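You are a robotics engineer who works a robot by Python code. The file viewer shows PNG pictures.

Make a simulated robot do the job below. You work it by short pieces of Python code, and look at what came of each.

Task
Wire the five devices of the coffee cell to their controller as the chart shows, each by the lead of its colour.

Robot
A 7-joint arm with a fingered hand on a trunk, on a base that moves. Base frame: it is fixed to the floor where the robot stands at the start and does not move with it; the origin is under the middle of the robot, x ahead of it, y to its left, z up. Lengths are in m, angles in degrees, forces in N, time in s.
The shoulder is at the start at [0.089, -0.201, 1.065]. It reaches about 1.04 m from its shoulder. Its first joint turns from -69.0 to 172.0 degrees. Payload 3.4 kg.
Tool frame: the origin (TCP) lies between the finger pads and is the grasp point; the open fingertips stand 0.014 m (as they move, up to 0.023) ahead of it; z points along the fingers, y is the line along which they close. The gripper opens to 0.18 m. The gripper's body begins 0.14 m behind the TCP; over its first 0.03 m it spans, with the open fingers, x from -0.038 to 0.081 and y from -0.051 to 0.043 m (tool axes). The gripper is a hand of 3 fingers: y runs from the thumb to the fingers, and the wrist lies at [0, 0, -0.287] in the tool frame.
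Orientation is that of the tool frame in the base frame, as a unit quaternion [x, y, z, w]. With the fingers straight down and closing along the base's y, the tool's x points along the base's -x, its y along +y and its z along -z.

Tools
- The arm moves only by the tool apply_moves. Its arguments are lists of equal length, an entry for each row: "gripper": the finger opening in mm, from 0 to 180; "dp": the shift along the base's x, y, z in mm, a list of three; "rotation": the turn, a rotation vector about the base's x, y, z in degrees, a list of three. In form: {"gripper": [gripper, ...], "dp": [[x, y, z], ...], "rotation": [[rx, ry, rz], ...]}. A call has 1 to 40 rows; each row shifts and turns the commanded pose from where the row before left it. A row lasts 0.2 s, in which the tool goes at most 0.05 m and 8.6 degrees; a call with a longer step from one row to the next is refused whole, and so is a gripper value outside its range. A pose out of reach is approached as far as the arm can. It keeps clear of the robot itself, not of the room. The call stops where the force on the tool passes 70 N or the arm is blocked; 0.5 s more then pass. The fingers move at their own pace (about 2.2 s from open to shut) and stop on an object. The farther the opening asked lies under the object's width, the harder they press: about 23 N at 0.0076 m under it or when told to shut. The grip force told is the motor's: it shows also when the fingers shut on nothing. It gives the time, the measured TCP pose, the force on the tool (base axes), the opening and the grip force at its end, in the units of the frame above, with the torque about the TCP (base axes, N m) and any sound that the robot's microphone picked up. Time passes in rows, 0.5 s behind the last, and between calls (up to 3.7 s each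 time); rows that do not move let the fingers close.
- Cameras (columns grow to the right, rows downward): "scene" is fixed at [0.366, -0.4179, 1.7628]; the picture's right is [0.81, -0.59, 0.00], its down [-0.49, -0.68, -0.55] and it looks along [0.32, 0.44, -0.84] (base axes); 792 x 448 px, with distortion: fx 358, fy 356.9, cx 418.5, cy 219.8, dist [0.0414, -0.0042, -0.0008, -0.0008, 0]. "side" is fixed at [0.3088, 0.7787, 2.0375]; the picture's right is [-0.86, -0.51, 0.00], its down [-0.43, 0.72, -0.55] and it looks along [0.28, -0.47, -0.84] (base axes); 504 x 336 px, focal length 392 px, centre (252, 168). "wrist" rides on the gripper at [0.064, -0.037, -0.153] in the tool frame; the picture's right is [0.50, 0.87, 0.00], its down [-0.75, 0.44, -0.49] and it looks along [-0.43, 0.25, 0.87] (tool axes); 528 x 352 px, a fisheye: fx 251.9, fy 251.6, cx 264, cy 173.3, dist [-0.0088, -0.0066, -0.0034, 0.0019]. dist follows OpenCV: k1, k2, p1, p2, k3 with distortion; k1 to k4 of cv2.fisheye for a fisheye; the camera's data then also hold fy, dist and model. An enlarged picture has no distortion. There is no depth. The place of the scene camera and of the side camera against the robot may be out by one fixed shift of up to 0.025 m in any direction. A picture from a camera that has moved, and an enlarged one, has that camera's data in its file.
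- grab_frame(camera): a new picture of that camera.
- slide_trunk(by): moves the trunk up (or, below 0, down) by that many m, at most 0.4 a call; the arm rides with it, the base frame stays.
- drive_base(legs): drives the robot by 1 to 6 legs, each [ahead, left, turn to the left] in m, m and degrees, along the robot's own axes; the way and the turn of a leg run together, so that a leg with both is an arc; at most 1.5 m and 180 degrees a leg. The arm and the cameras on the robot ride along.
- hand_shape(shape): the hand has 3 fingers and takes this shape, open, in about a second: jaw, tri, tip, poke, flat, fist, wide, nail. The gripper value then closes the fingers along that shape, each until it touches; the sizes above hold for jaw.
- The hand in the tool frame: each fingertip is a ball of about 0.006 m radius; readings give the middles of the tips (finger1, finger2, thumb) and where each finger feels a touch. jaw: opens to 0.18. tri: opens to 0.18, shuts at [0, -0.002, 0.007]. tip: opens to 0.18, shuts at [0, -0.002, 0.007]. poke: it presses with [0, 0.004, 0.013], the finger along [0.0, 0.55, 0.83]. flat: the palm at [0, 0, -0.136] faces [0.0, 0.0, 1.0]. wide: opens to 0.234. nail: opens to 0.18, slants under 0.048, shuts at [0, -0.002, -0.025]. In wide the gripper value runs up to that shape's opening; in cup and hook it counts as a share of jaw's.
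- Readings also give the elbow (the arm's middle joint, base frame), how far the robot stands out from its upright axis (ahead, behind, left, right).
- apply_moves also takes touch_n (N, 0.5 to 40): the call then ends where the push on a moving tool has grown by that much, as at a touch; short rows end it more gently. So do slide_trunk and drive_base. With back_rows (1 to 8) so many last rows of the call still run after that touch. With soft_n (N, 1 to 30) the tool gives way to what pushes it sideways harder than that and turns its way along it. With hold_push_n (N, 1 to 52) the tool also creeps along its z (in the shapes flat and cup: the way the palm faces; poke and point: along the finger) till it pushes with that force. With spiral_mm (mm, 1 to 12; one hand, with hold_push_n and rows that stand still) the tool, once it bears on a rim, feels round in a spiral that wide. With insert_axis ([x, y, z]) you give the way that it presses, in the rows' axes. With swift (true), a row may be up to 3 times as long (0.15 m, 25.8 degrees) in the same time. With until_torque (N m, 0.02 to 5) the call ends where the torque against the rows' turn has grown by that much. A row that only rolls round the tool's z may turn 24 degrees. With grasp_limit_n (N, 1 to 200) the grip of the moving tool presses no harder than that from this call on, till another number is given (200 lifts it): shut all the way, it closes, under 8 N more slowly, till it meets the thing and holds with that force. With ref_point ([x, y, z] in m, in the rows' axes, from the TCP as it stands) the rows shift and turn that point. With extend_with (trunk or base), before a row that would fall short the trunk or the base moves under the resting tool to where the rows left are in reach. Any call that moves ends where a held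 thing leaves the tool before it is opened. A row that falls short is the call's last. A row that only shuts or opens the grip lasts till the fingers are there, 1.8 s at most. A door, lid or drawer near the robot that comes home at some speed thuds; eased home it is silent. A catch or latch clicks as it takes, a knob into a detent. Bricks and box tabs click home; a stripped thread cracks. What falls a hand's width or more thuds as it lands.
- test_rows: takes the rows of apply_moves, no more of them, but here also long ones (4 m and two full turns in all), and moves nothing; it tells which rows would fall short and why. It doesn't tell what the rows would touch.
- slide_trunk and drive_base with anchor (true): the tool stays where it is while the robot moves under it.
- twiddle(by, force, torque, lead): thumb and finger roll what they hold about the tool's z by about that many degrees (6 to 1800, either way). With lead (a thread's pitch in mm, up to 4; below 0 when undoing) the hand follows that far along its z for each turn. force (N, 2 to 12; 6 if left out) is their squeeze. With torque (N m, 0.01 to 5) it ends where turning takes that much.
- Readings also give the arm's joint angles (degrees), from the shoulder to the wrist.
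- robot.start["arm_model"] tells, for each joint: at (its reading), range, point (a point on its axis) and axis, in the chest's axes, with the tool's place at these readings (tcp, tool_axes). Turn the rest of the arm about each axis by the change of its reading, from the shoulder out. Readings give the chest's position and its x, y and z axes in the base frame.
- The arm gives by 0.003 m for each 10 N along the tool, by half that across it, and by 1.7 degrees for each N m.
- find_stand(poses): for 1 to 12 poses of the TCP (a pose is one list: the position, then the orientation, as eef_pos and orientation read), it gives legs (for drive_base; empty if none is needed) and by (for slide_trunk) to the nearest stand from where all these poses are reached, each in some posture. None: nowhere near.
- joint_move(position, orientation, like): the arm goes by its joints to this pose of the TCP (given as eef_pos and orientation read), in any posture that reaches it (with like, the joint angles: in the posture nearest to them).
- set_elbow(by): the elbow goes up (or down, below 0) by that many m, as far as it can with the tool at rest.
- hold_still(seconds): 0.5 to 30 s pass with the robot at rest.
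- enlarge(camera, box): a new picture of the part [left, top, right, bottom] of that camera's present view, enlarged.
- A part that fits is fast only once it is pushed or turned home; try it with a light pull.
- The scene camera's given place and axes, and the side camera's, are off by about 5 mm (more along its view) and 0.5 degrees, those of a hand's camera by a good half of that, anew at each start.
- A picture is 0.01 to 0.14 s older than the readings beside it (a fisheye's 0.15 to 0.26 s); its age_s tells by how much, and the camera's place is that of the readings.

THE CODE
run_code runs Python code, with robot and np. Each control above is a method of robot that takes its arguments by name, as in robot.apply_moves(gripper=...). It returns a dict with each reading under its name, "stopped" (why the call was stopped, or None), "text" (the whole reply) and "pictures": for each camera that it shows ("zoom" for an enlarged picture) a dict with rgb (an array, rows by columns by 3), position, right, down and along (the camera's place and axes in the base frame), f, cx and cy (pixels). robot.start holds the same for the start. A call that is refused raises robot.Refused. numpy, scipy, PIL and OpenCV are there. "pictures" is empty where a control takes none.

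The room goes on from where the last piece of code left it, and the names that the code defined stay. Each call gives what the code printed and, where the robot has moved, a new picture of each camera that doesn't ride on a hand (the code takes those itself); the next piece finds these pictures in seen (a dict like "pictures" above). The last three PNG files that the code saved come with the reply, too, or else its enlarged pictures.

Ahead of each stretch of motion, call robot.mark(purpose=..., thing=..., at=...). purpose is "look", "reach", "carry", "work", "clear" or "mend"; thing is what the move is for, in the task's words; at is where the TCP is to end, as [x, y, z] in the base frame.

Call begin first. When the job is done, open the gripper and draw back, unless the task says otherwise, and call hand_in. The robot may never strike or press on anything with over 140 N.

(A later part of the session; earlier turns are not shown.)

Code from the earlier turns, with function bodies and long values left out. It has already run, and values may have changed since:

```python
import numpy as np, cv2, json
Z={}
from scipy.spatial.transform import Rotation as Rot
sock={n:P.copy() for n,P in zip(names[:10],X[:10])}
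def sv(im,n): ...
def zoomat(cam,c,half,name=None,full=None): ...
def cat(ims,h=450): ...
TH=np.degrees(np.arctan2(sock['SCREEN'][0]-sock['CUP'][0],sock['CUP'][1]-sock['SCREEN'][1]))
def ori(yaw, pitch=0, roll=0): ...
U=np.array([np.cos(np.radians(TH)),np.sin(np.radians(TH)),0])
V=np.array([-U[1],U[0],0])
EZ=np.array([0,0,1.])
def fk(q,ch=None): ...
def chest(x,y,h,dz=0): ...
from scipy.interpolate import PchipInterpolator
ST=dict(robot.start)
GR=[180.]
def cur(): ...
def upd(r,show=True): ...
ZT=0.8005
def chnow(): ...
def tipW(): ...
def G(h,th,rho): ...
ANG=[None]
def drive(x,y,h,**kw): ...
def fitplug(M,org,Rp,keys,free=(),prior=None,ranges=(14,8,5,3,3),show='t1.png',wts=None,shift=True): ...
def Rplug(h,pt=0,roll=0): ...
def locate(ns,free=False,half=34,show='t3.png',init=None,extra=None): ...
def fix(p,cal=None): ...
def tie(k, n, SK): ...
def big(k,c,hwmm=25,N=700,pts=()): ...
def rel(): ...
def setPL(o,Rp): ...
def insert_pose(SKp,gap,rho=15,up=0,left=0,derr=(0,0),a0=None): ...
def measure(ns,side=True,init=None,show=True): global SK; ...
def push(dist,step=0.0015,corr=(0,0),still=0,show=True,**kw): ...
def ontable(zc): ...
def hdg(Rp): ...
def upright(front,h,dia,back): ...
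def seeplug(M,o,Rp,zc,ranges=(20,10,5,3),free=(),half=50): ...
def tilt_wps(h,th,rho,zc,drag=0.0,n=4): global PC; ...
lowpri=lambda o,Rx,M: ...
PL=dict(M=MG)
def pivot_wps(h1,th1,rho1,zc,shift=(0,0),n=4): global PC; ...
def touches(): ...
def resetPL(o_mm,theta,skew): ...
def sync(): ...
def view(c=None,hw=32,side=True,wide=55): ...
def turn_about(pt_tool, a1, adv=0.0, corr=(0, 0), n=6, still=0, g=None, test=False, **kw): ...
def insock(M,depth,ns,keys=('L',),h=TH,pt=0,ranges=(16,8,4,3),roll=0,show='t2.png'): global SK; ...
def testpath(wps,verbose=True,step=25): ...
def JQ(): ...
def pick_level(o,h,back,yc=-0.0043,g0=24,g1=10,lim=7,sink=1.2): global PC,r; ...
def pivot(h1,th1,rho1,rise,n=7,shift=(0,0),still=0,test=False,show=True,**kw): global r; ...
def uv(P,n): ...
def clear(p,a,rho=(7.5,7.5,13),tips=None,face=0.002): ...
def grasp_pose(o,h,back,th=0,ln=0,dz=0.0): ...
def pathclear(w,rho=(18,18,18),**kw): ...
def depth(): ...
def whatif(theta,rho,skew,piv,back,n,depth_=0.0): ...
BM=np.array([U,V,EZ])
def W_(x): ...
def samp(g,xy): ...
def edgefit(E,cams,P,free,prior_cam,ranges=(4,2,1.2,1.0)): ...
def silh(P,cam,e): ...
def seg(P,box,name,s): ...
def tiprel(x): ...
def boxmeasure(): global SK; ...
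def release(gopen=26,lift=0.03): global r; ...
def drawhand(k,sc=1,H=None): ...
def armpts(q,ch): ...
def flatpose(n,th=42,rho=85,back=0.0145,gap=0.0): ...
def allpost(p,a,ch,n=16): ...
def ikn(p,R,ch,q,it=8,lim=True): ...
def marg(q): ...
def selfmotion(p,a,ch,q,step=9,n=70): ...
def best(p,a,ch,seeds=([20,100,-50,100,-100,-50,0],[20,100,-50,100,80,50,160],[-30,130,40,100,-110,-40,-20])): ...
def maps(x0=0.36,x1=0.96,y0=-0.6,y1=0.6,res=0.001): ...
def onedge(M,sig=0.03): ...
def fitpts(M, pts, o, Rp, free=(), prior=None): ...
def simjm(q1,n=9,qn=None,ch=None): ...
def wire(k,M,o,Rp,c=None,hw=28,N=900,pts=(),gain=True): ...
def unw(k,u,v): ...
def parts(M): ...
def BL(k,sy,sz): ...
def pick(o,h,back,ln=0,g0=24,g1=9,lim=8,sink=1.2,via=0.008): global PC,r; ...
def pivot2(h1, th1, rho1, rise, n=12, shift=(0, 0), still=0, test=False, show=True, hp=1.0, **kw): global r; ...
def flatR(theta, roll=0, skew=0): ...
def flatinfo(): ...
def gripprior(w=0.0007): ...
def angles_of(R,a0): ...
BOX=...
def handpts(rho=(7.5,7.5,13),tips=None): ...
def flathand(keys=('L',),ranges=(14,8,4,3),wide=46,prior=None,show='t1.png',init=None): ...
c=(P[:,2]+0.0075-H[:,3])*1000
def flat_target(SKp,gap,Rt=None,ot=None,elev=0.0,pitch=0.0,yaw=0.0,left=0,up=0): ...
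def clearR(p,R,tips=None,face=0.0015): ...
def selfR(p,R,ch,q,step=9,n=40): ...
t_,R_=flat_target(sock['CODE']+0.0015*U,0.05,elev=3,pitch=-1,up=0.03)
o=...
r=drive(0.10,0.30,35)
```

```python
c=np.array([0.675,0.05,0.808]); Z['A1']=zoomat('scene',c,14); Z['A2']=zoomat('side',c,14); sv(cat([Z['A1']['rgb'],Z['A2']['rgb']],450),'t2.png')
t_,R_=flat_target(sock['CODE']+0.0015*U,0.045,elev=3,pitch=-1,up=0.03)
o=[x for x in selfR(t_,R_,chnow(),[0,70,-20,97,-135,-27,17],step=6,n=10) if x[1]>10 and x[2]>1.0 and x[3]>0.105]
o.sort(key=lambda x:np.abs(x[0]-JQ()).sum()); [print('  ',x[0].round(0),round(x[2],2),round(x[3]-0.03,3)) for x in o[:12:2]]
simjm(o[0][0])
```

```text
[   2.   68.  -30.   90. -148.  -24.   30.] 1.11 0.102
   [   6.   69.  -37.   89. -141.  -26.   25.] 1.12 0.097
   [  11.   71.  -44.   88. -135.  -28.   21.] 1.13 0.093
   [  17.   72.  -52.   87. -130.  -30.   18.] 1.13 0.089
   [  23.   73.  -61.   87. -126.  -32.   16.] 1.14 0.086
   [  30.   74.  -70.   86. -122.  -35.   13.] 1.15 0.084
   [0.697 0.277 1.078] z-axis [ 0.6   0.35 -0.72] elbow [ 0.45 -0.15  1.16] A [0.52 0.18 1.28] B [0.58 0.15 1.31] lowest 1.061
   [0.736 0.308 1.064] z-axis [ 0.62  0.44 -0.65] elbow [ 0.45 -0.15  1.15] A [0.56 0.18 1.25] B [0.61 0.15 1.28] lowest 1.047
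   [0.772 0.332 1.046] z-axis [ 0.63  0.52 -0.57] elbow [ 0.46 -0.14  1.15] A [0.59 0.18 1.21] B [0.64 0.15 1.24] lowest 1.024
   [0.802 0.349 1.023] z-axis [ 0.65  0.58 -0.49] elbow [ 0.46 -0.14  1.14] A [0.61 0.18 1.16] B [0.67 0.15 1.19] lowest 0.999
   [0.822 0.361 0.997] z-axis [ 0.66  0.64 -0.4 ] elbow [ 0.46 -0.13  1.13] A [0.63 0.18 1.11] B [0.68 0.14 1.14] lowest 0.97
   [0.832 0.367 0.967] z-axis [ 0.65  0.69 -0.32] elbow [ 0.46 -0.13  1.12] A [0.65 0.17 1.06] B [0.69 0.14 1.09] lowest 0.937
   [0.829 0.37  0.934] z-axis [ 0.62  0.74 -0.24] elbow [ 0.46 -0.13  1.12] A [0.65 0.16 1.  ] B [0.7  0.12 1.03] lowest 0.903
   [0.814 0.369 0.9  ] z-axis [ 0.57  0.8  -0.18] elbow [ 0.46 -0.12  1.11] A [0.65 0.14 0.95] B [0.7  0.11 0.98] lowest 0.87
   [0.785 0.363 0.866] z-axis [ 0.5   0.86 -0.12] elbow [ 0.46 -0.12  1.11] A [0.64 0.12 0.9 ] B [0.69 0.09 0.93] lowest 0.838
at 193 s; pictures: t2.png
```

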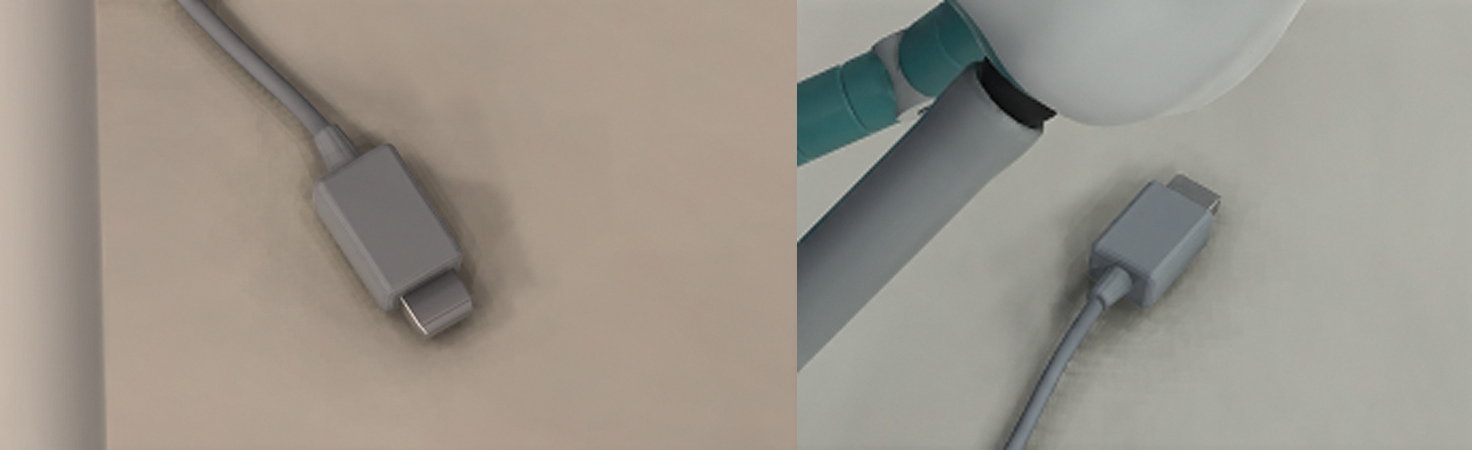

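```python
def jmoveR(p,R,like):
    global r
    r=robot.joint_move(position=[float(x) for x in p],orientation=[float(x) for x in R.as_quat()],like=[float(x) for x in like]); ST.update({k:v for k,v in r.items() if k!='pictures'}); updR(r)
def updR(r,show=True):
    ST.update({k:v for k,v in r.items() if k!='pictures'})
    if show or r.get('stopped'):
        print('stopped:',r.get('stopped')); print('\n'.join(l for l in r['text'].split('\n') if not l.startswith(('chest','stands','shape','orientation','joints allow','trunk travel','stopped'))))
    A=armpts(JQ(),chnow()); print('B over bench %.3f A %.3f'%(A['B'][2]-ZT,A['A'][2]-ZT))
def goR(wps,vmax=0.03,wmax=7.0,still=0,test=False,show=True,nmin=1,ease=True,**kw):
    # wps: (pos,Rot,grip)
    global r
    p0,R0_=cur(); Ps=[p0]; Rs=[R0_]; Gs=[GR[0]]
    for p_,R_,g_ in wps: Ps.append(Ps[-1] if p_ is None else np.array(p_,float)); Rs.append(Rs[-1] if R_ is None else R_); Gs.append(Gs[-1] if g_ is None else g_)
    c=[max(np.linalg.norm(Ps[i+1]-Ps[i])/vmax,np.degrees((Rs[i+1]*Rs[i].inv()).magnitude())/wmax,abs(Gs[i+1]-Gs[i])/16,1e-3) for i in range(len(Ps)-1)]; s=np.r_[0,np.cumsum(c)]
    n=max(nmin,int(np.ceil(s[-1]*1.08-1e-3+(1.3 if ease and s[-1]>2 else 0)))); w=np.ones(n)
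    if ease and n>=4: w[0]=0.5; w[-1]=0.35; w[-2]=0.85
    ts=np.clip(np.r_[0,np.cumsum(w)]/w.sum()*s[-1],0,s[-1]); from scipy.spatial.transform import Slerp
    PP=PchipInterpolator(s,np.c_[Ps,Gs])(ts) if len(Ps)>2 else np.c_[Ps,Gs][0]+np.outer(ts/s[-1],np.diff(np.c_[Ps,Gs],axis=0)[0]); RR=Slerp(s,Rot.concatenate(Rs))(ts)
    rows=dict(gripper=[float(np.clip(g,0,180)) for g in PP[1:,3]]+[float(Gs[-1])]*still,dp=(np.diff(PP[:,:3],axis=0)*1000).tolist()+[[0,0,0]]*still,rotation=(RR[1:]*RR[:-1].inv()).as_rotvec(degrees=True).tolist()+[[0,0,0]]*still)
    if test: t=robot.test_rows(**rows)['text']; print(len(rows['dp']),t.split('\n')[0]); return 'every row' in t
    r=robot.apply_moves(**rows,**kw); GR[0]=Gs[-1]; updR(r,show)
jmoveR(t_,R_,[6,69,-37,89,-141,-26,25])
ob,Rb=flathand(('L','LS'),ranges=(20,12,8,4,3))
SK,RK=locate(['CODE'],init=0.0015*U,show='t2.png'); rel()
```

```text
stopped: None
clock: 196.8
eef_pos: [0.7854, 0.3625, 0.8661]
ft_force: [-0.5, -0.1, 0.2]
moment: [0.0, 0.0, -0.01]
opening: 0.0118
grasp_force: 8.7
fingertips: [[0.0045, 0.0049, 0.0059], [-0.0056, 0.0052, 0.0055], [-0.0007, -0.0123, 0.0064]]
touch: [-, [-0.0021, 0.0035, 0.0052], [-0.0003, -0.0095, 0.007]]
joint angles: [6.4, 70.4, -38.1, 89.4, -138.2, -26.2, 22.2]
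elbow: [0.4741, -0.1106, 1.1227]
robot x, y, heading: [0.0967, 0.2989, 35.8]
B over bench 0.128 A 0.104
sync: moved [-1.1 -0.8 -0.7] deg 0.18
front [0.8028 0.3654 0.8695] heading 6.6 pitch -2.9 width axis rise 3.4 pts [74, 30] med res 0.30 offs mm [[-0.1, 2.1]] {}
tool: front [14.0483 -5.657  11.948 ] theta 36.8 skew -1.5 | tips behind front [11.5 19.9 14.9] tips above axis [-0.9 -6.6 -4.4]
theta 36.8 skew -1.5 roll 1.9 | hand elevation with the plug flat 2.4
tips in plug frame (ahead,width,thick) [[-11.5, -0.5, 10.3], [-19.9, -6.3, 10.5], [-14.9, -4.6, -6.9]]
locate CODE shift (in,left,up) mm [-1.02 -3.36 -1.37] turn deg [-0.05  0.01 -0.  ] size 30.1 21.9 med res 0.06 [56]
tip rel (in,left,up) [-42.77   2.56  29.93]
at 197 s; pictures: scene, side, t1.png, t2.png
```

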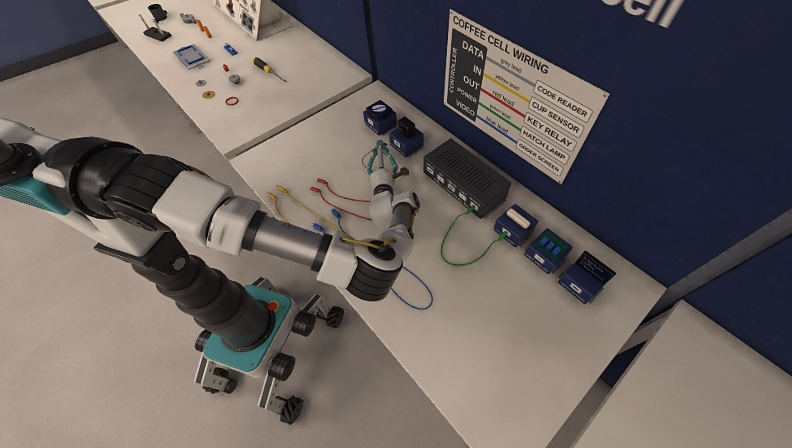

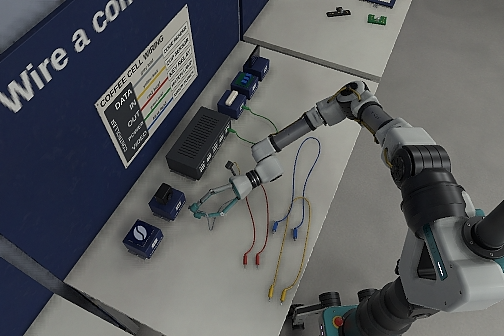

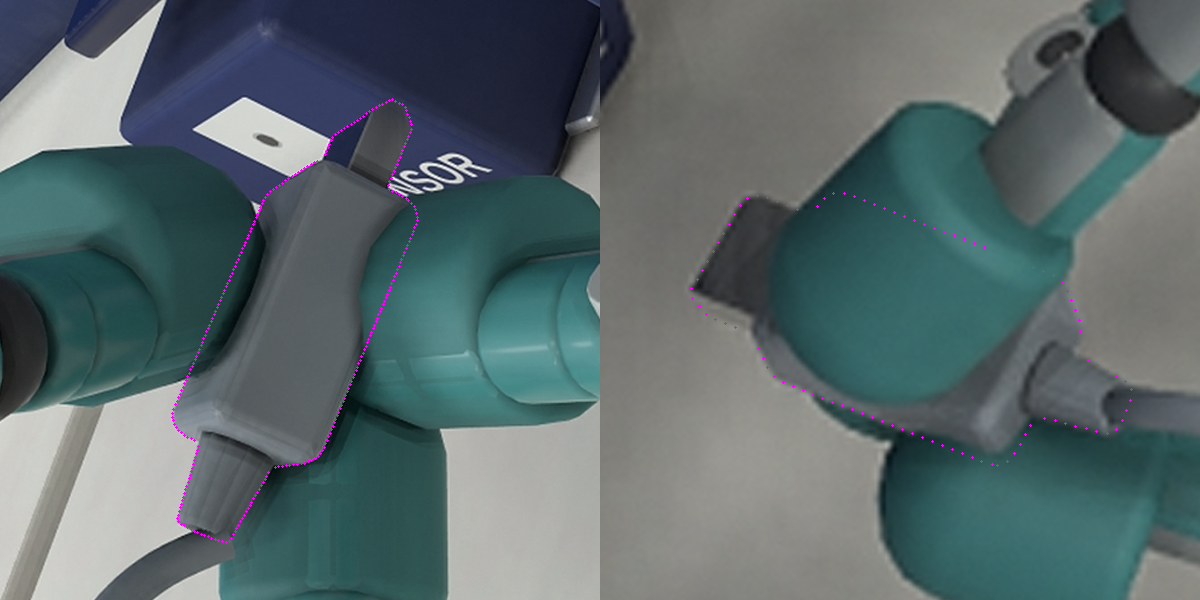

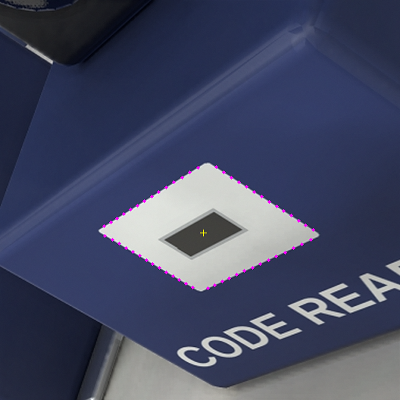

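```python
for el,pt_ in ((3.4,-2.9),(3,-1.5),(2,-1.5)):
    t_,R_=flat_target(SK,-0.0088,elev=el,pitch=pt_); print(el,pt_,clearR(t_,R_,face=(SK-sock['CODE'])@U))
t1,R_=flat_target(SK,0.024,elev=3.2,pitch=-2,up=0.003); t_,R_=flat_target(SK,0.010,elev=3.2,pitch=-2)
w=[(t1,R_,4),(t_,R_,4)]
def flatmeasure(ns,side=True,ranges=(12,6,4,3),hw=26):
    global SK
    sync(); SK,RK=locate(ns,show=None,init=SK-sock[ns[0]]); p,R=cur(); o=p+R.apply(PL['o']); Rp=R*PL['R']; c=o-Rp.apply([0.008,0,0])
    Z['L']=zoomat('wrist',c,48); keys=['L']
    if side: Z['LS2']=zoomat('side',c,18); tie('LS2',ns[0],SK); keys.append('LS2')
    o,Rp,_=fitplug(PL['M'],o,Rp,keys,ranges=ranges,shift=False,show=None); setPL(o,Rp); flatinfo(); rel()
    sv(np.hstack([big(k,o,hw,700,[SK]) for k in keys]),'t1.png')
if goR(w,vmax=0.012,test=True):
    goR(w,vmax=0.012,still=3,grasp_limit_n=18); depth()
    flatmeasure(['CODE'])
```

```text
3.4 -2.9 {'CODE': (0.9, 0), 'table': 6.4, 'palm': 7.1, 'wrist': 15.0}
3 -1.5 {'CODE': (0.5, 0), 'table': 3.8, 'palm': 3.5, 'wrist': 10.3}
2 -1.5 {'CODE': (0.5, 0), 'table': 3.3, 'palm': 1.5, 'wrist': 7.5}
6 every row is in reach
stopped: None
clock: 198.8
eef_pos: [0.8179, 0.3645, 0.8364]
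ft_force: [0.1, 0.1, -0.2]
mean force: [0.0, 0.19, 0.37]
moment: [0.02, 0.02, -0.01]
opening: 0.0124
grasp_force: 18.3
fingertips: [[0.0037, 0.0061, 0.0042], [-0.0032, 0.0054, 0.0054], [0.0, -0.011, 0.0054]]
touch: [-, [-0.0018, 0.0043, 0.0051], [0.0003, -0.0085, 0.0059]]
joint angles: [13.6, 65.5, -43.2, 79.8, -146.0, -29.2, 28.8]
elbow: [0.4856, -0.0873, 1.0973]
robot x, y, heading: [0.0968, 0.2989, 35.8]
B over bench 0.101 A 0.069
touch below tip centre [None, -0.3, 0.5] mean None
sync: moved [ 0.3  0.4 -1.3] deg 0.32
locate CODE shift (in,left,up) mm [ 3.22 -1.76  0.87] turn deg [ 0.07 -0.26 -0.32] size 30.1 21.9 med res 0.11 [56]
LS2 tied [-0.5  0. ] 81
front [0.8363 0.3678 0.8392] heading 8.7 pitch -1.4 width axis rise 1.7 pts [64, 28] med res 0.27 offs mm [[-0.0, -0.0]] {}
tool: front [14.026  -5.3308 11.2396] theta 39.2 skew -2.5 | tips behind front [12.9 17.5 14.3] tips above axis [-1.1 -6.4 -4.3]
theta 39.2 skew -2.5 roll 2.9 | hand elevation with the plug flat 3.8
tips in plug frame (ahead,width,thick) [[-12.9, -0.5, 10.9], [-17.5, -5.9, 10.3], [-14.3, -4.7, -6.1]]
tip rel (in,left,up) [-13.47  -0.04  -2.37]
at 199 s; pictures: scene, side, t1.png
```

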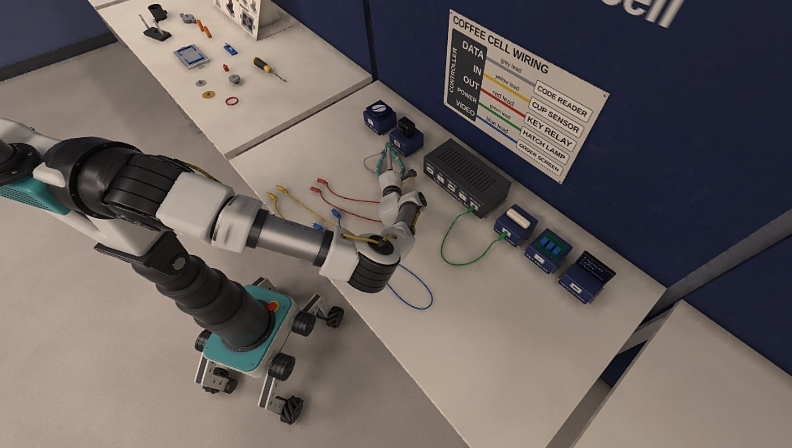

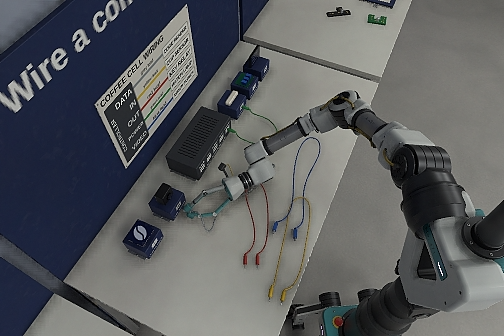

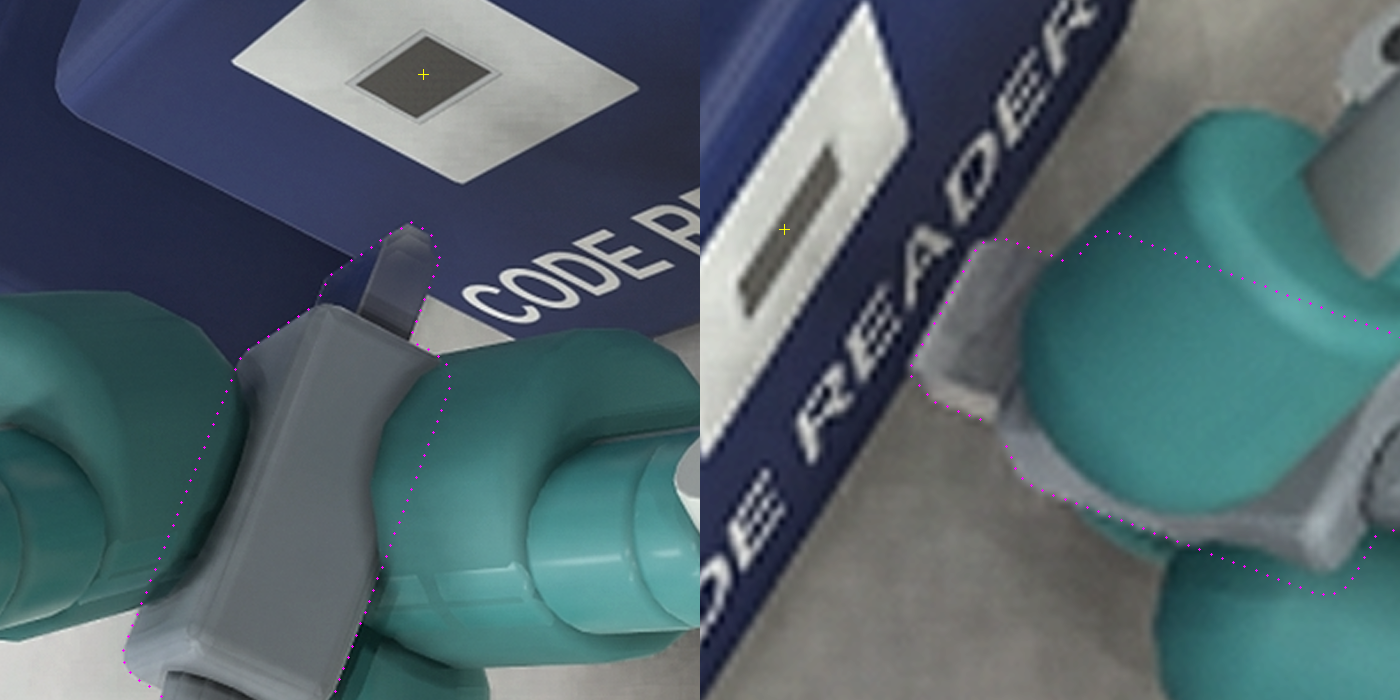

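```python
def pushR(dist,step=0.0015,corr=(0,0),still=0,show=True,rot=(0,0,0),about=None,g=None,**kw):
    global r
    n=max(1,int(np.ceil(abs(dist)/step))); dp=np.tile(U*dist/n*1000,(n,1)); m=min(2,n); dp[:m]+=(V*corr[0]+EZ*corr[1])/m; rv=np.zeros((n,3))
    if any(rot):
        w_=np.array(rot,float)@BM; rv[:m]=w_/m; arm=cur()[0]-(tipW() if about is None else about); dp[:m]+=(Rot.from_rotvec(w_,degrees=True).apply(arm)-arm)*1000/m
    if g is not None: GR[0]=g
    r=robot.apply_moves(gripper=[GR[0]]*(n+still),dp=dp.tolist()+[[0,0,0]]*still,rotation=rv.tolist()+[[0,0,0]]*still,**kw); updR(r,show)
    F=np.array(r.get('mean force',r['ft_force'])); print('F(in,left,up)',np.round(BM@F,1),'M',np.round(BM@np.array(r['moment']),2))
robot.mark(purpose="work",thing="grey plug into CODE READER",at=(cur()[0]+0.0223*U+0.0024*EZ).tolist())
pushR(0.0115,step=0.003,corr=(0,2.4),rot=(0,0,-1.2),still=3)
flatmeasure(['CODE'])
```

```text
stopped: None
clock: 200.3
eef_pos: [0.8286, 0.3656, 0.8375]
ft_force: [-0.5, 0.2, -0.6]
mean force: [0.34, 0.08, -0.16]
moment: [0.02, 0.01, 0.03]
opening: 0.0124
grasp_force: 17.5
fingertips: [[0.0037, 0.0061, 0.0042], [-0.0032, 0.0054, 0.0054], [0.0, -0.011, 0.0054]]
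touch: [-, [-0.0016, 0.0038, 0.0053], [0.0004, -0.009, 0.0063]]
joint angles: [14.9, 65.0, -43.3, 79.0, -146.1, -28.4, 29.3]
elbow: [0.4885, -0.0837, 1.0973]
robot x, y, heading: [0.0967, 0.2989, 35.8]
B over bench 0.105 A 0.072
F(in,left,up) [ 0.3  0.  -0.2] M [0.02 0.01 0.03]
sync: moved [0.5 0.2 0.7] deg 0.29
locate CODE shift (in,left,up) mm [ 2.21 -2.36  0.25] turn deg [-0.29 -0.01 -0.2 ] size 30.1 21.91 med res 0.09 [51]
LS2 tied [-0.5  0. ] 54
front [0.8471 0.3686 0.8423] heading 8.3 pitch -1.5 width axis rise 1.6 pts [63, 29] med res 0.30 offs mm [[0.0, -0.0]] {}
tool: front [13.8771 -5.3901 11.3323] theta 39.7 skew -2.7 | tips behind front [12.9 17.4 14.2] tips above axis [-1.  -6.3 -4.3]
theta 39.7 skew -2.7 roll 2.9 | hand elevation with the plug flat 3.9
tips in plug frame (ahead,width,thick) [[-12.9, -0.5, 10.9], [-17.4, -5.8, 10.3], [-14.2, -4.6, -6.1]]
tip rel (in,left,up) [-1.61  0.12  1.36]
at 200 s; pictures: scene, side, t1.png
```

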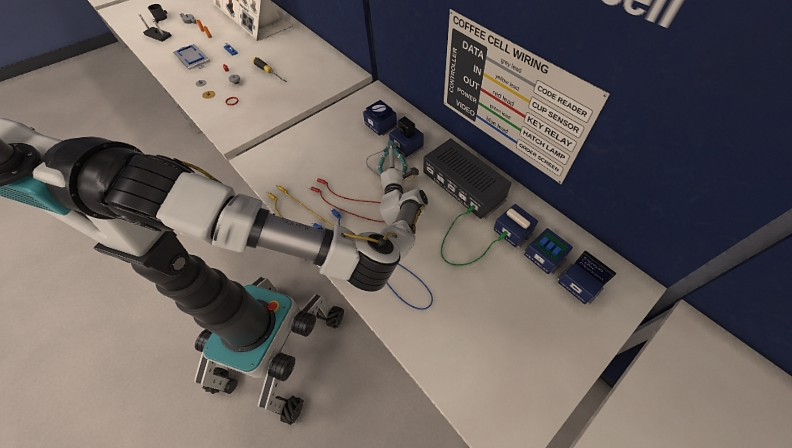

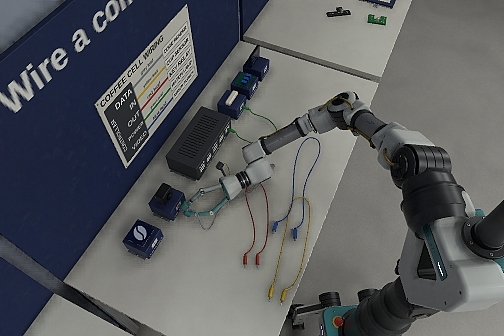

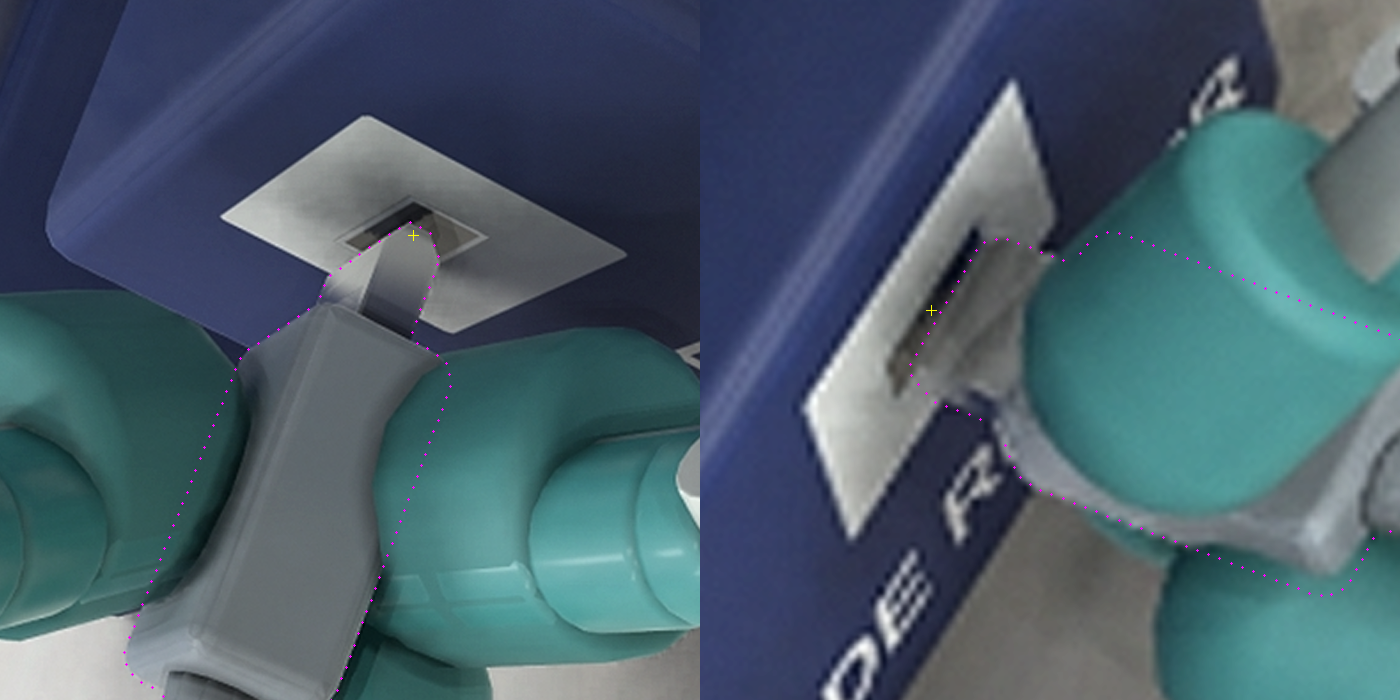

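```python
pushR(0.0075,step=0.00125,corr=(0,-1.2),still=1,touch_n=4)
flatmeasure(['CODE'])
```

```text
stopped: stopped in row 7: the force on the tool changed by as much as was asked; the commanded pose now lies on the row's line, as far along as the tool got
clock: 202.2
eef_pos: [0.8324, 0.3661, 0.8381]
ft_force: [-0.1, 0.6, 0.9]
moment: [-0.01, -0.07, 0.01]
opening: 0.0125
grasp_force: 18.1
fingertips: [[0.0037, 0.0061, 0.0042], [-0.0032, 0.0054, 0.0054], [0.0, -0.011, 0.0054]]
touch: [-, [-0.0023, 0.0046, 0.0048], [0.0, -0.0095, 0.0058]]
joint angles: [17.0, 65.3, -46.0, 77.9, -144.8, -29.2, 29.0]
elbow: [0.4925, -0.0832, 1.0983]
robot x, y, heading: [0.0967, 0.2989, 35.8]
B over bench 0.101 A 0.069
F(in,left,up) [-0.   0.6  0.9] M [-0.02 -0.07  0.01]
sync: moved [ 0.7 -0.6 -2.2] deg 0.37
locate CODE shift (in,left,up) mm [ 2.67 -2.24 -0.18] turn deg [-0.14 -0.08 -0.25] size 30.1 21.9 med res 0.14 [46]
LS2 tied [-0.5  0. ] 50
front [0.8511 0.3689 0.8402] heading 8.4 pitch -0.1 width axis rise 1.7 pts [53, 30] med res 0.31 offs mm [[0.0, 0.0]] {}
tool: front [13.5662 -5.5652 11.8646] theta 39.8 skew -3.9 | tips behind front [13.2 17.7 14.2] tips above axis [-0.4 -5.8 -3.7]
theta 39.8 skew -3.9 roll 2.8 | hand elevation with the plug flat 4.6
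tips in plug frame (ahead,width,thick) [[-13.2, 0.1, 10.8], [-17.7, -5.3, 10.1], [-14.2, -4.0, -6.2]]
tip rel (in,left,up) [ 1.98 -0.15 -0.1 ]
at 202 s; pictures: scene, side, t1.png
```

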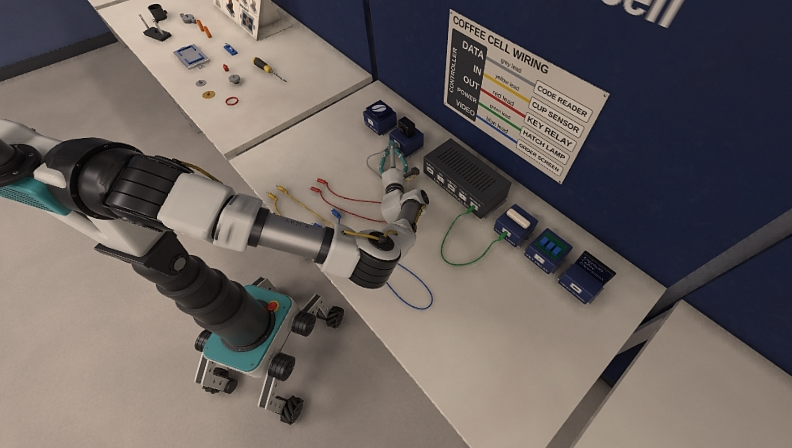

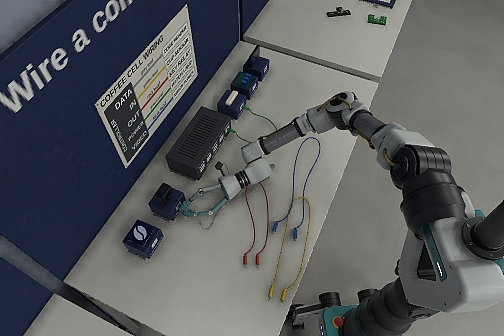

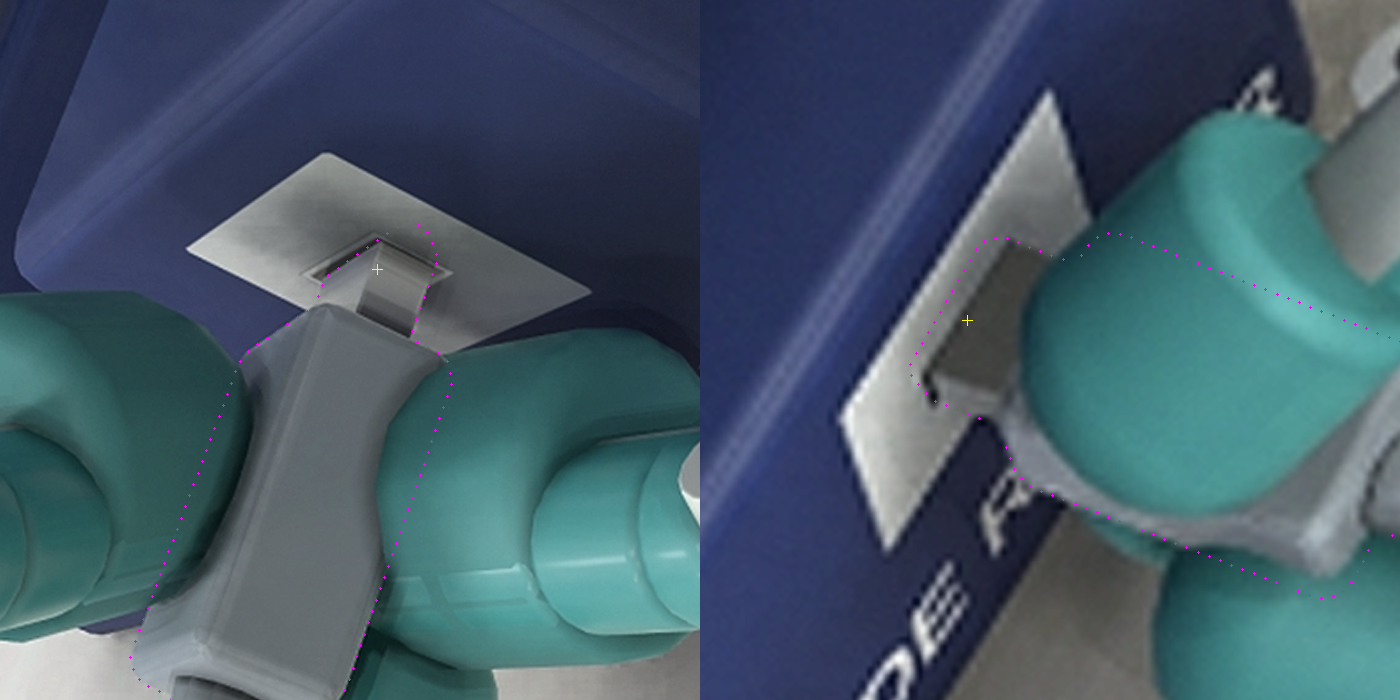

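```python
pushR(0.014,step=0.0014,corr=(-0.3,0),still=1,touch_n=15,g=0,grasp_limit_n=23)
flatmeasure(['CODE'],ranges=(14,8,4,3))
```

```text
stopped: None
clock: 204.6
eef_pos: [0.841, 0.367, 0.8376]
ft_force: [-13.3, -0.2, 1.3]
moment: [0.0, -0.06, 0.06]
opening: 0.0133
grasp_force: 23.3
fingertips: [[0.0031, 0.0052, 0.005], [-0.0032, 0.0054, 0.0054], [-0.001, -0.0105, 0.0054]]
touch: [-, -, [-0.0001, -0.0084, 0.0038]]
joint angles: [21.7, 65.4, -51.1, 75.7, -144.0, -30.5, 29.8]
elbow: [0.5025, -0.0753, 1.0996]
robot x, y, heading: [0.0967, 0.2989, 35.8]
heard: snap
B over bench 0.103 A 0.070
F(in,left,up) [-13.2   1.3   1.3] M [-0.01 -0.06  0.06]
sync: moved [-0.2 -0.5  0.5] deg 0.25
locate CODE shift (in,left,up) mm [ 3.23 -0.61  1.1 ] turn deg [-0.04 -0.14  0.01] size 30.1 21.9 med res 0.15 [21]
LS2 tied [-0.5  0. ] 27
front [0.8577 0.3692 0.8421] heading 6.8 pitch 1.1 width axis rise 0.3 pts [33, 15] med res 0.17 offs mm [[-0.0, -0.0]] {}
tool: front [13.016  -5.124  10.6184] theta 37.8 skew -4.9 | tips behind front [12.1 16.9 13.8] tips above axis [-1.6 -5.8 -4.5]
theta 37.8 skew -4.9 roll 4.3 | hand elevation with the plug flat 6.4
tips in plug frame (ahead,width,thick) [[-12.1, -0.9, 9.4], [-16.9, -5.1, 9.5], [-13.8, -4.9, -6.2]]
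tip rel (in,left,up) [ 7.95 -2.49  0.7 ]
at 205 s; pictures: scene, side, t1.png
```

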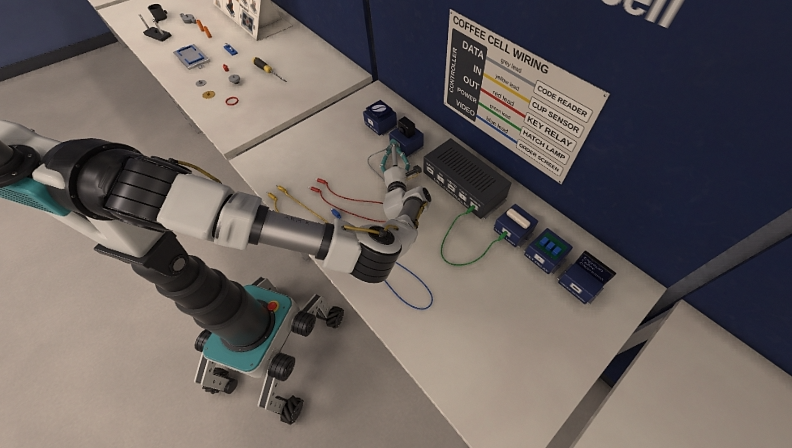

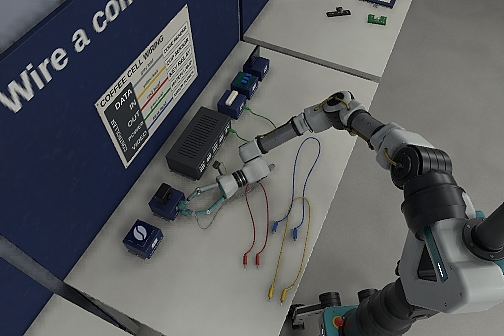

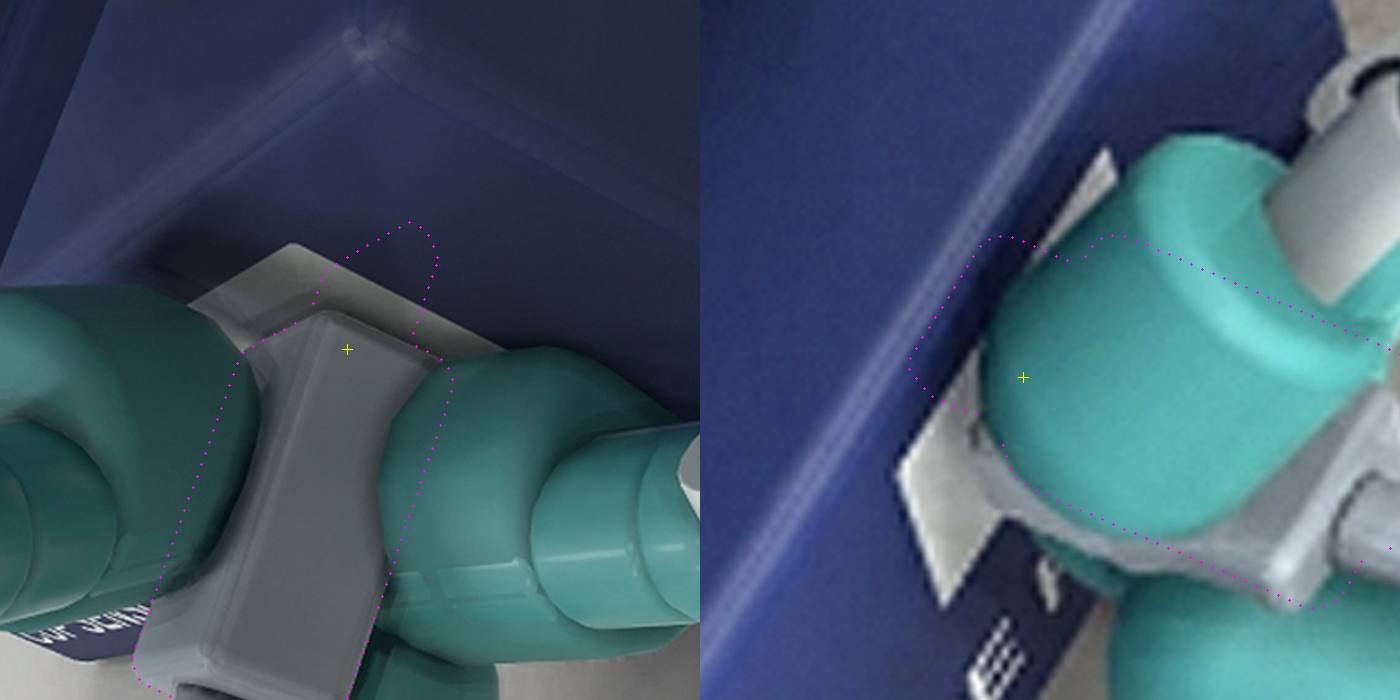

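```python
pushR(-0.0105,step=0.003,still=2,show=False)
F=np.array(r['mean force'])
def releaseR(gopen=23,out=0.04,up=0.012):
    global r
    p,R=cur(); zt=R.apply([0,0,1]); g=GR[0]
    dp=[[0,0,0],-U*2.5,-U*3.5,-U*3-zt*2+EZ*0.7,-U*1-zt*6+EZ*1.2,-zt*12+EZ*2,-zt*(out*1000-20)+EZ*(up*1000-4)]
    r=robot.apply_moves(gripper=[max(g,5),max(g,8),12,16,20,gopen,gopen],dp=[list(map(float,x)) for x in dp],rotation=[[0,0,0]]*7,grasp_limit_n=1.5); updR(r); GR[0]=gopen
if 1.5<F@U<10:
    p,R=cur(); robot.mark(purpose="clear",thing="grey plug in CODE READER",at=(p-0.01*U-0.04*R.apply([0,0,1])+0.012*EZ).tolist())
    releaseR()
    view(hw=45,wide=70)
```

```text
B over bench 0.102 A 0.071
F(in,left,up) [4.5 2.3 1.2] M [0.02 0.02 0.  ]
stopped: None
clock: 208.7
eef_pos: [0.8057, 0.3317, 0.8516]
ft_force: [-0.4, -0.4, -0.1]
moment: [0.01, 0.01, 0.04]
opening: 0.0213
grasp_force: 0.0
fingertips: [[0.014, 0.0081, 0.0069], [-0.0146, 0.0091, 0.0065], [-0.0002, -0.0172, 0.0075]]
joint angles: [11.9, 72.1, -47.2, 83.7, -134.3, -33.0, 21.7]
elbow: [0.4844, -0.1087, 1.1253]
robot x, y, heading: [0.0967, 0.2989, 35.8]
B over bench 0.109 A 0.085
at 209 s; pictures: scene, side, t1.png
```

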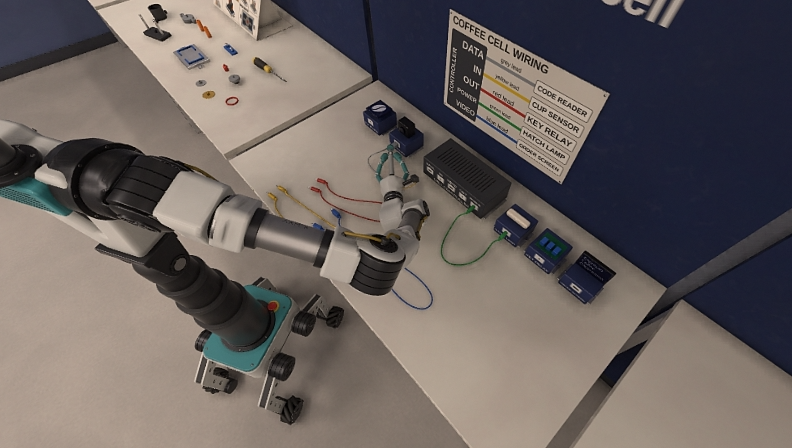

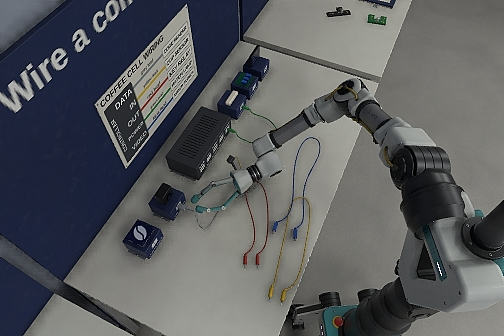

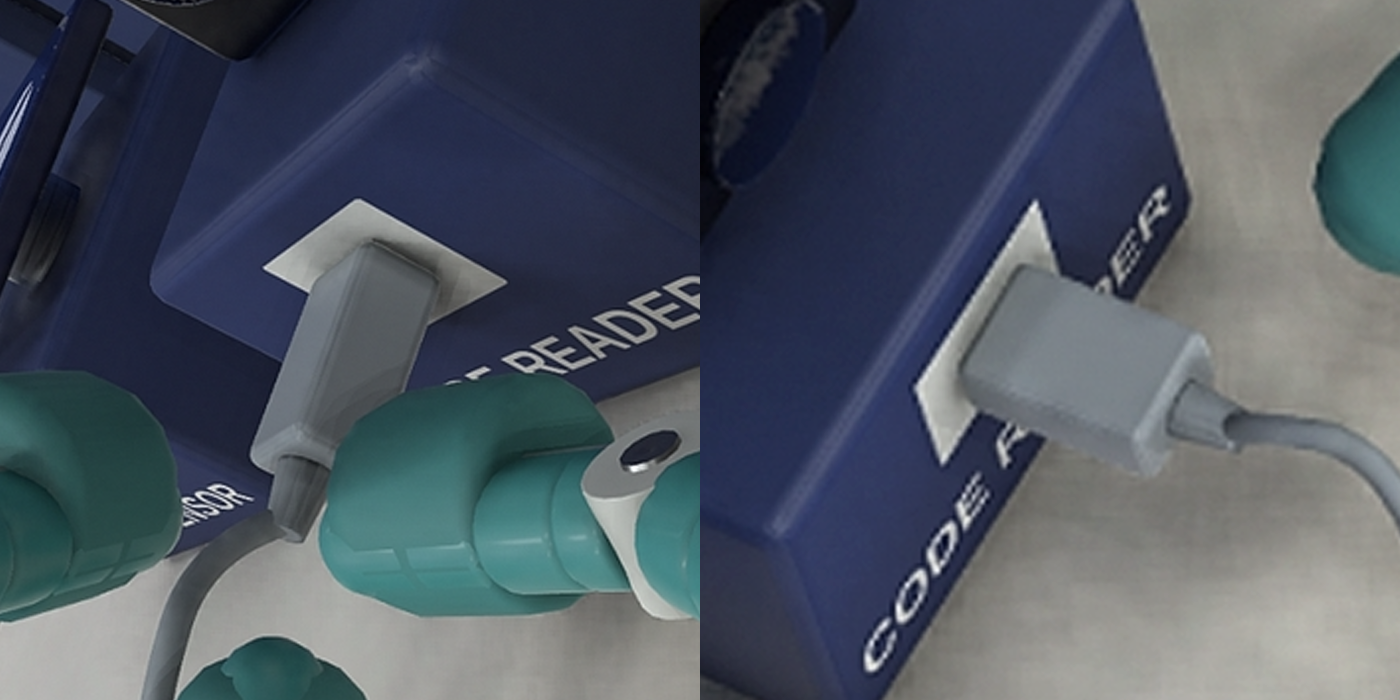

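```python
c=np.array([0.68,0.07,0.808]); Z['A1']=zoomat('scene',c,40); Z['A2']=zoomat('side',c,40); sv(cat([Z['A1']['rgb'],Z['A2']['rgb']],500),'t2.png')
tg=np.array([0.68,0.08,0.90]); Rg=ori(*G(272,0,0))
o=[x for x in selfR(tg,Rg,chnow(),[-20,110,20,100,-80,70,60],step=14,n=12) if x[1]>8 and x[2]>1.0]
o.sort(key=lambda x:np.abs(x[0]-JQ()).sum()); [print('  ',x[0].round(0),round(x[1]),round(x[2],2)) for x in o[:12]]
simjm(o[0][0])
```

```text
[ -17.   63.   31.  105. -113.  106.   33.] 9 1.1
   [ -34.   74.   37.  104. -103.   93.   37.] 22 1.17
   [ -44.   77.   43.  104. -100.   89.   38.] 22 1.2
   [-55.  79.  51. 104. -97.  86.  39.] 11 1.22
   [0.801 0.332 0.855] z-axis [ 0.52  0.85 -0.11] elbow [ 0.48 -0.11  1.13] A [0.65 0.09 0.89] B [0.71 0.06 0.91] lowest 0.826
   [0.84  0.326 0.842] z-axis [ 0.61  0.75 -0.26] elbow [ 0.48 -0.12  1.12] A [0.66 0.11 0.92] B [0.72 0.08 0.94] lowest 0.822
   [0.863 0.308 0.831] z-axis [ 0.66  0.63 -0.42] elbow [ 0.47 -0.12  1.12] A [0.67 0.13 0.95] B [0.72 0.09 0.97] lowest 0.814
   [0.868 0.281 0.824] z-axis [ 0.64  0.51 -0.57] elbow [ 0.47 -0.12  1.11] A [0.68 0.13 0.99] B [0.73 0.09 1.  ] lowest 0.808
   [0.857 0.249 0.822] z-axis [ 0.58  0.39 -0.71] elbow [ 0.46 -0.12  1.11] A [0.69 0.14 1.03] B [0.74 0.09 1.04] lowest 0.806
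   [0.83  0.212 0.828] z-axis [ 0.48  0.28 -0.83] elbow [ 0.45 -0.13  1.11] A [0.69 0.13 1.07] B [0.74 0.08 1.07] lowest 0.812
   [0.79  0.171 0.842] z-axis [ 0.34  0.18 -0.92] elbow [ 0.44 -0.14  1.1 ] A [0.69 0.12 1.11] B [0.74 0.07 1.11] lowest 0.826
   [0.739 0.127 0.866] z-axis [ 0.17  0.09 -0.98] elbow [ 0.43 -0.14  1.1 ] A [0.69 0.1  1.15] B [0.73 0.05 1.15] lowest 0.851
   [0.68 0.08 0.9 ] z-axis [-0. -0. -1.] elbow [ 0.42 -0.15  1.1 ] A [0.68 0.08 1.19] B [0.72 0.03 1.19] lowest 0.886
at 209 s; pictures: t2.png
```

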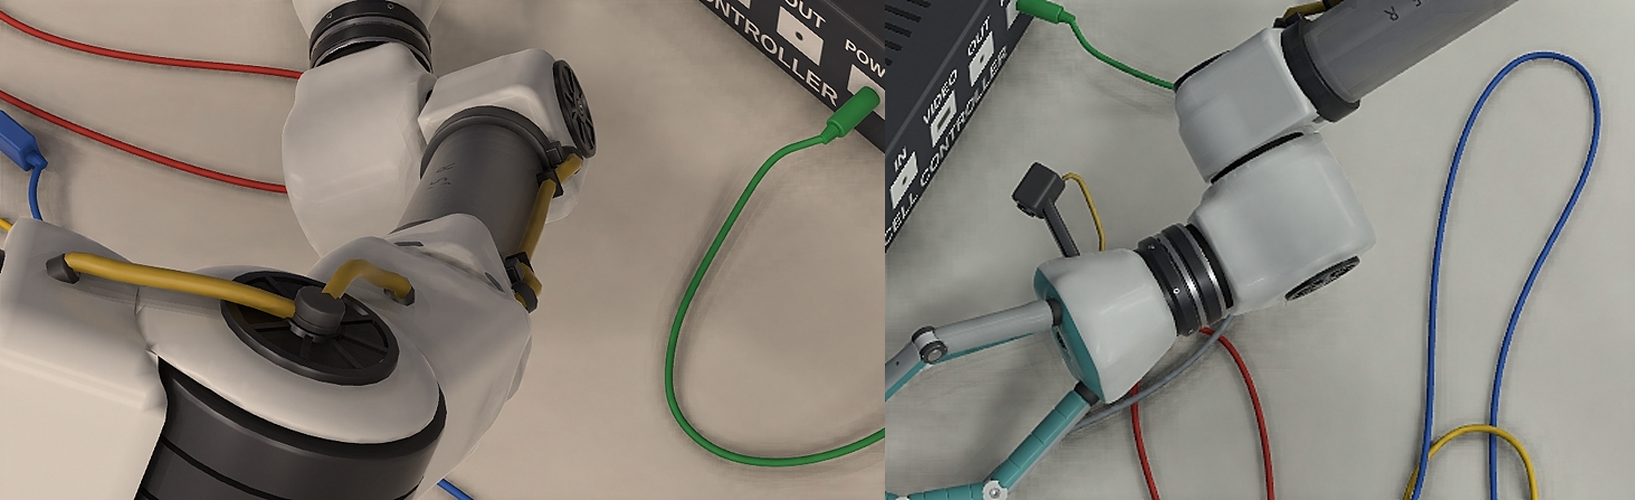

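```python
from scipy.spatial.transform import Slerp
def trackR(wps,q=None,ch=None,n=14,p0=None,R0=None,verbose=True):
    q=JQ() if q is None else np.array(q,float); ch=chnow() if ch is None else ch; p0_,R0_=cur(); p0=p0_ if p0 is None else p0; R0=R0_ if R0 is None else R0
    for p1,R1,*_ in wps:
        sl=Slerp([0,1],Rot.concatenate([R0,R1])); low=9; mg=99; ez=9
        for t in np.linspace(0,1,n+1)[1:]:
            q,err=ikn(p0*(1-t)+np.array(p1)*t,sl(t),ch,q,6); A=armpts(q,ch); low=min(low,A['B'][2]-ZT); mg=min(mg,marg(q)); ez=min(ez,A['el'][2])
        if verbose: print(q.round(0),'margin %.0f B %.3f elbow %.2f err %.4f'%(mg,low,ez,err),A['el'].round(2))
        p0,R0=np.array(p1),R1
    return q
p,R=cur(); Rm_=Slerp([0,1],Rot.concatenate([R,Rg]))(0.2)
w=[(p+np.array([-0.025,-0.04,0.04]),Rm_,28),(tg,Rg,30)]
trackR(w); goR(w,vmax=0.035,test=True)
```

```text
[  2.  89. -43. 102. -99. -19.   5.] margin 30 B 0.114 elbow 1.13 err 0.0000 [ 0.48 -0.15  1.23]
[-26. 141. -41. 112. -18.  23.  -4.] margin 6 B 0.208 elbow 1.26 err 0.0000 [0.51 0.03 1.5 ]
17 every row is in reach
at 209 s; pictures: scene, side
```

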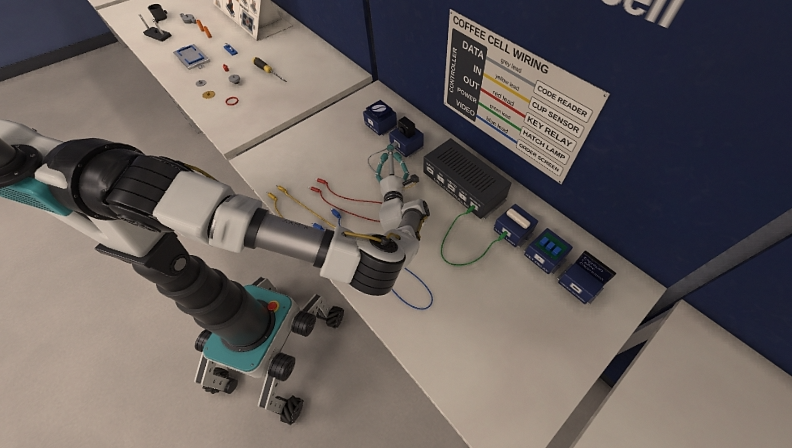

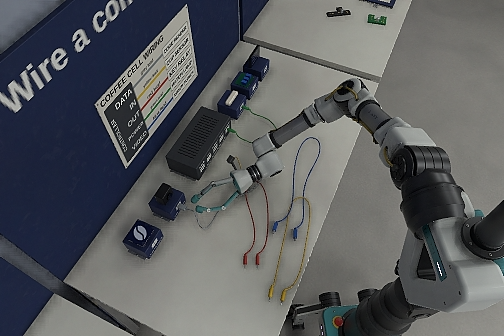

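```python
robot.mark(purpose="reach",thing="grey lead's second plug",at=[0.68,0.06,0.815])
goR(w,vmax=0.035,still=3,grasp_limit_n=8); ANG[0]=np.array(G(272,0,0),float)
sync(); c=np.array([0.68,0.07,0.808]); Z['L']=zoomat('wrist',c,70); Z['A2']=zoomat('side',c,25); sv(cat([Z['L']['rgb'],Z['A2']['rgb']],600),'t2.png')
```

```text
stopped: None
clock: 212.8
eef_pos: [0.6802, 0.0802, 0.9019]
ft_force: [0.2, 0.2, 0.4]
mean force: [-0.01, -0.01, 0.1]
moment: [0.02, -0.01, 0.02]
opening: 0.0275
grasp_force: 0.1
fingertips: [[0.0174, 0.0104, 0.0076], [-0.0179, 0.0099, 0.0083], [-0.0001, -0.0213, 0.0071]]
joint angles: [-25.1, 141.0, -41.6, 112.9, -18.4, 22.6, -3.5]
elbow: [0.508, 0.0287, 1.5115]
robot x, y, heading: [0.0968, 0.2989, 35.8]
B over bench 0.392 A 0.393
sync: moved [-1.8 -1.4 -0.7] deg 0.34
at 213 s; pictures: scene, side, t2.png
```

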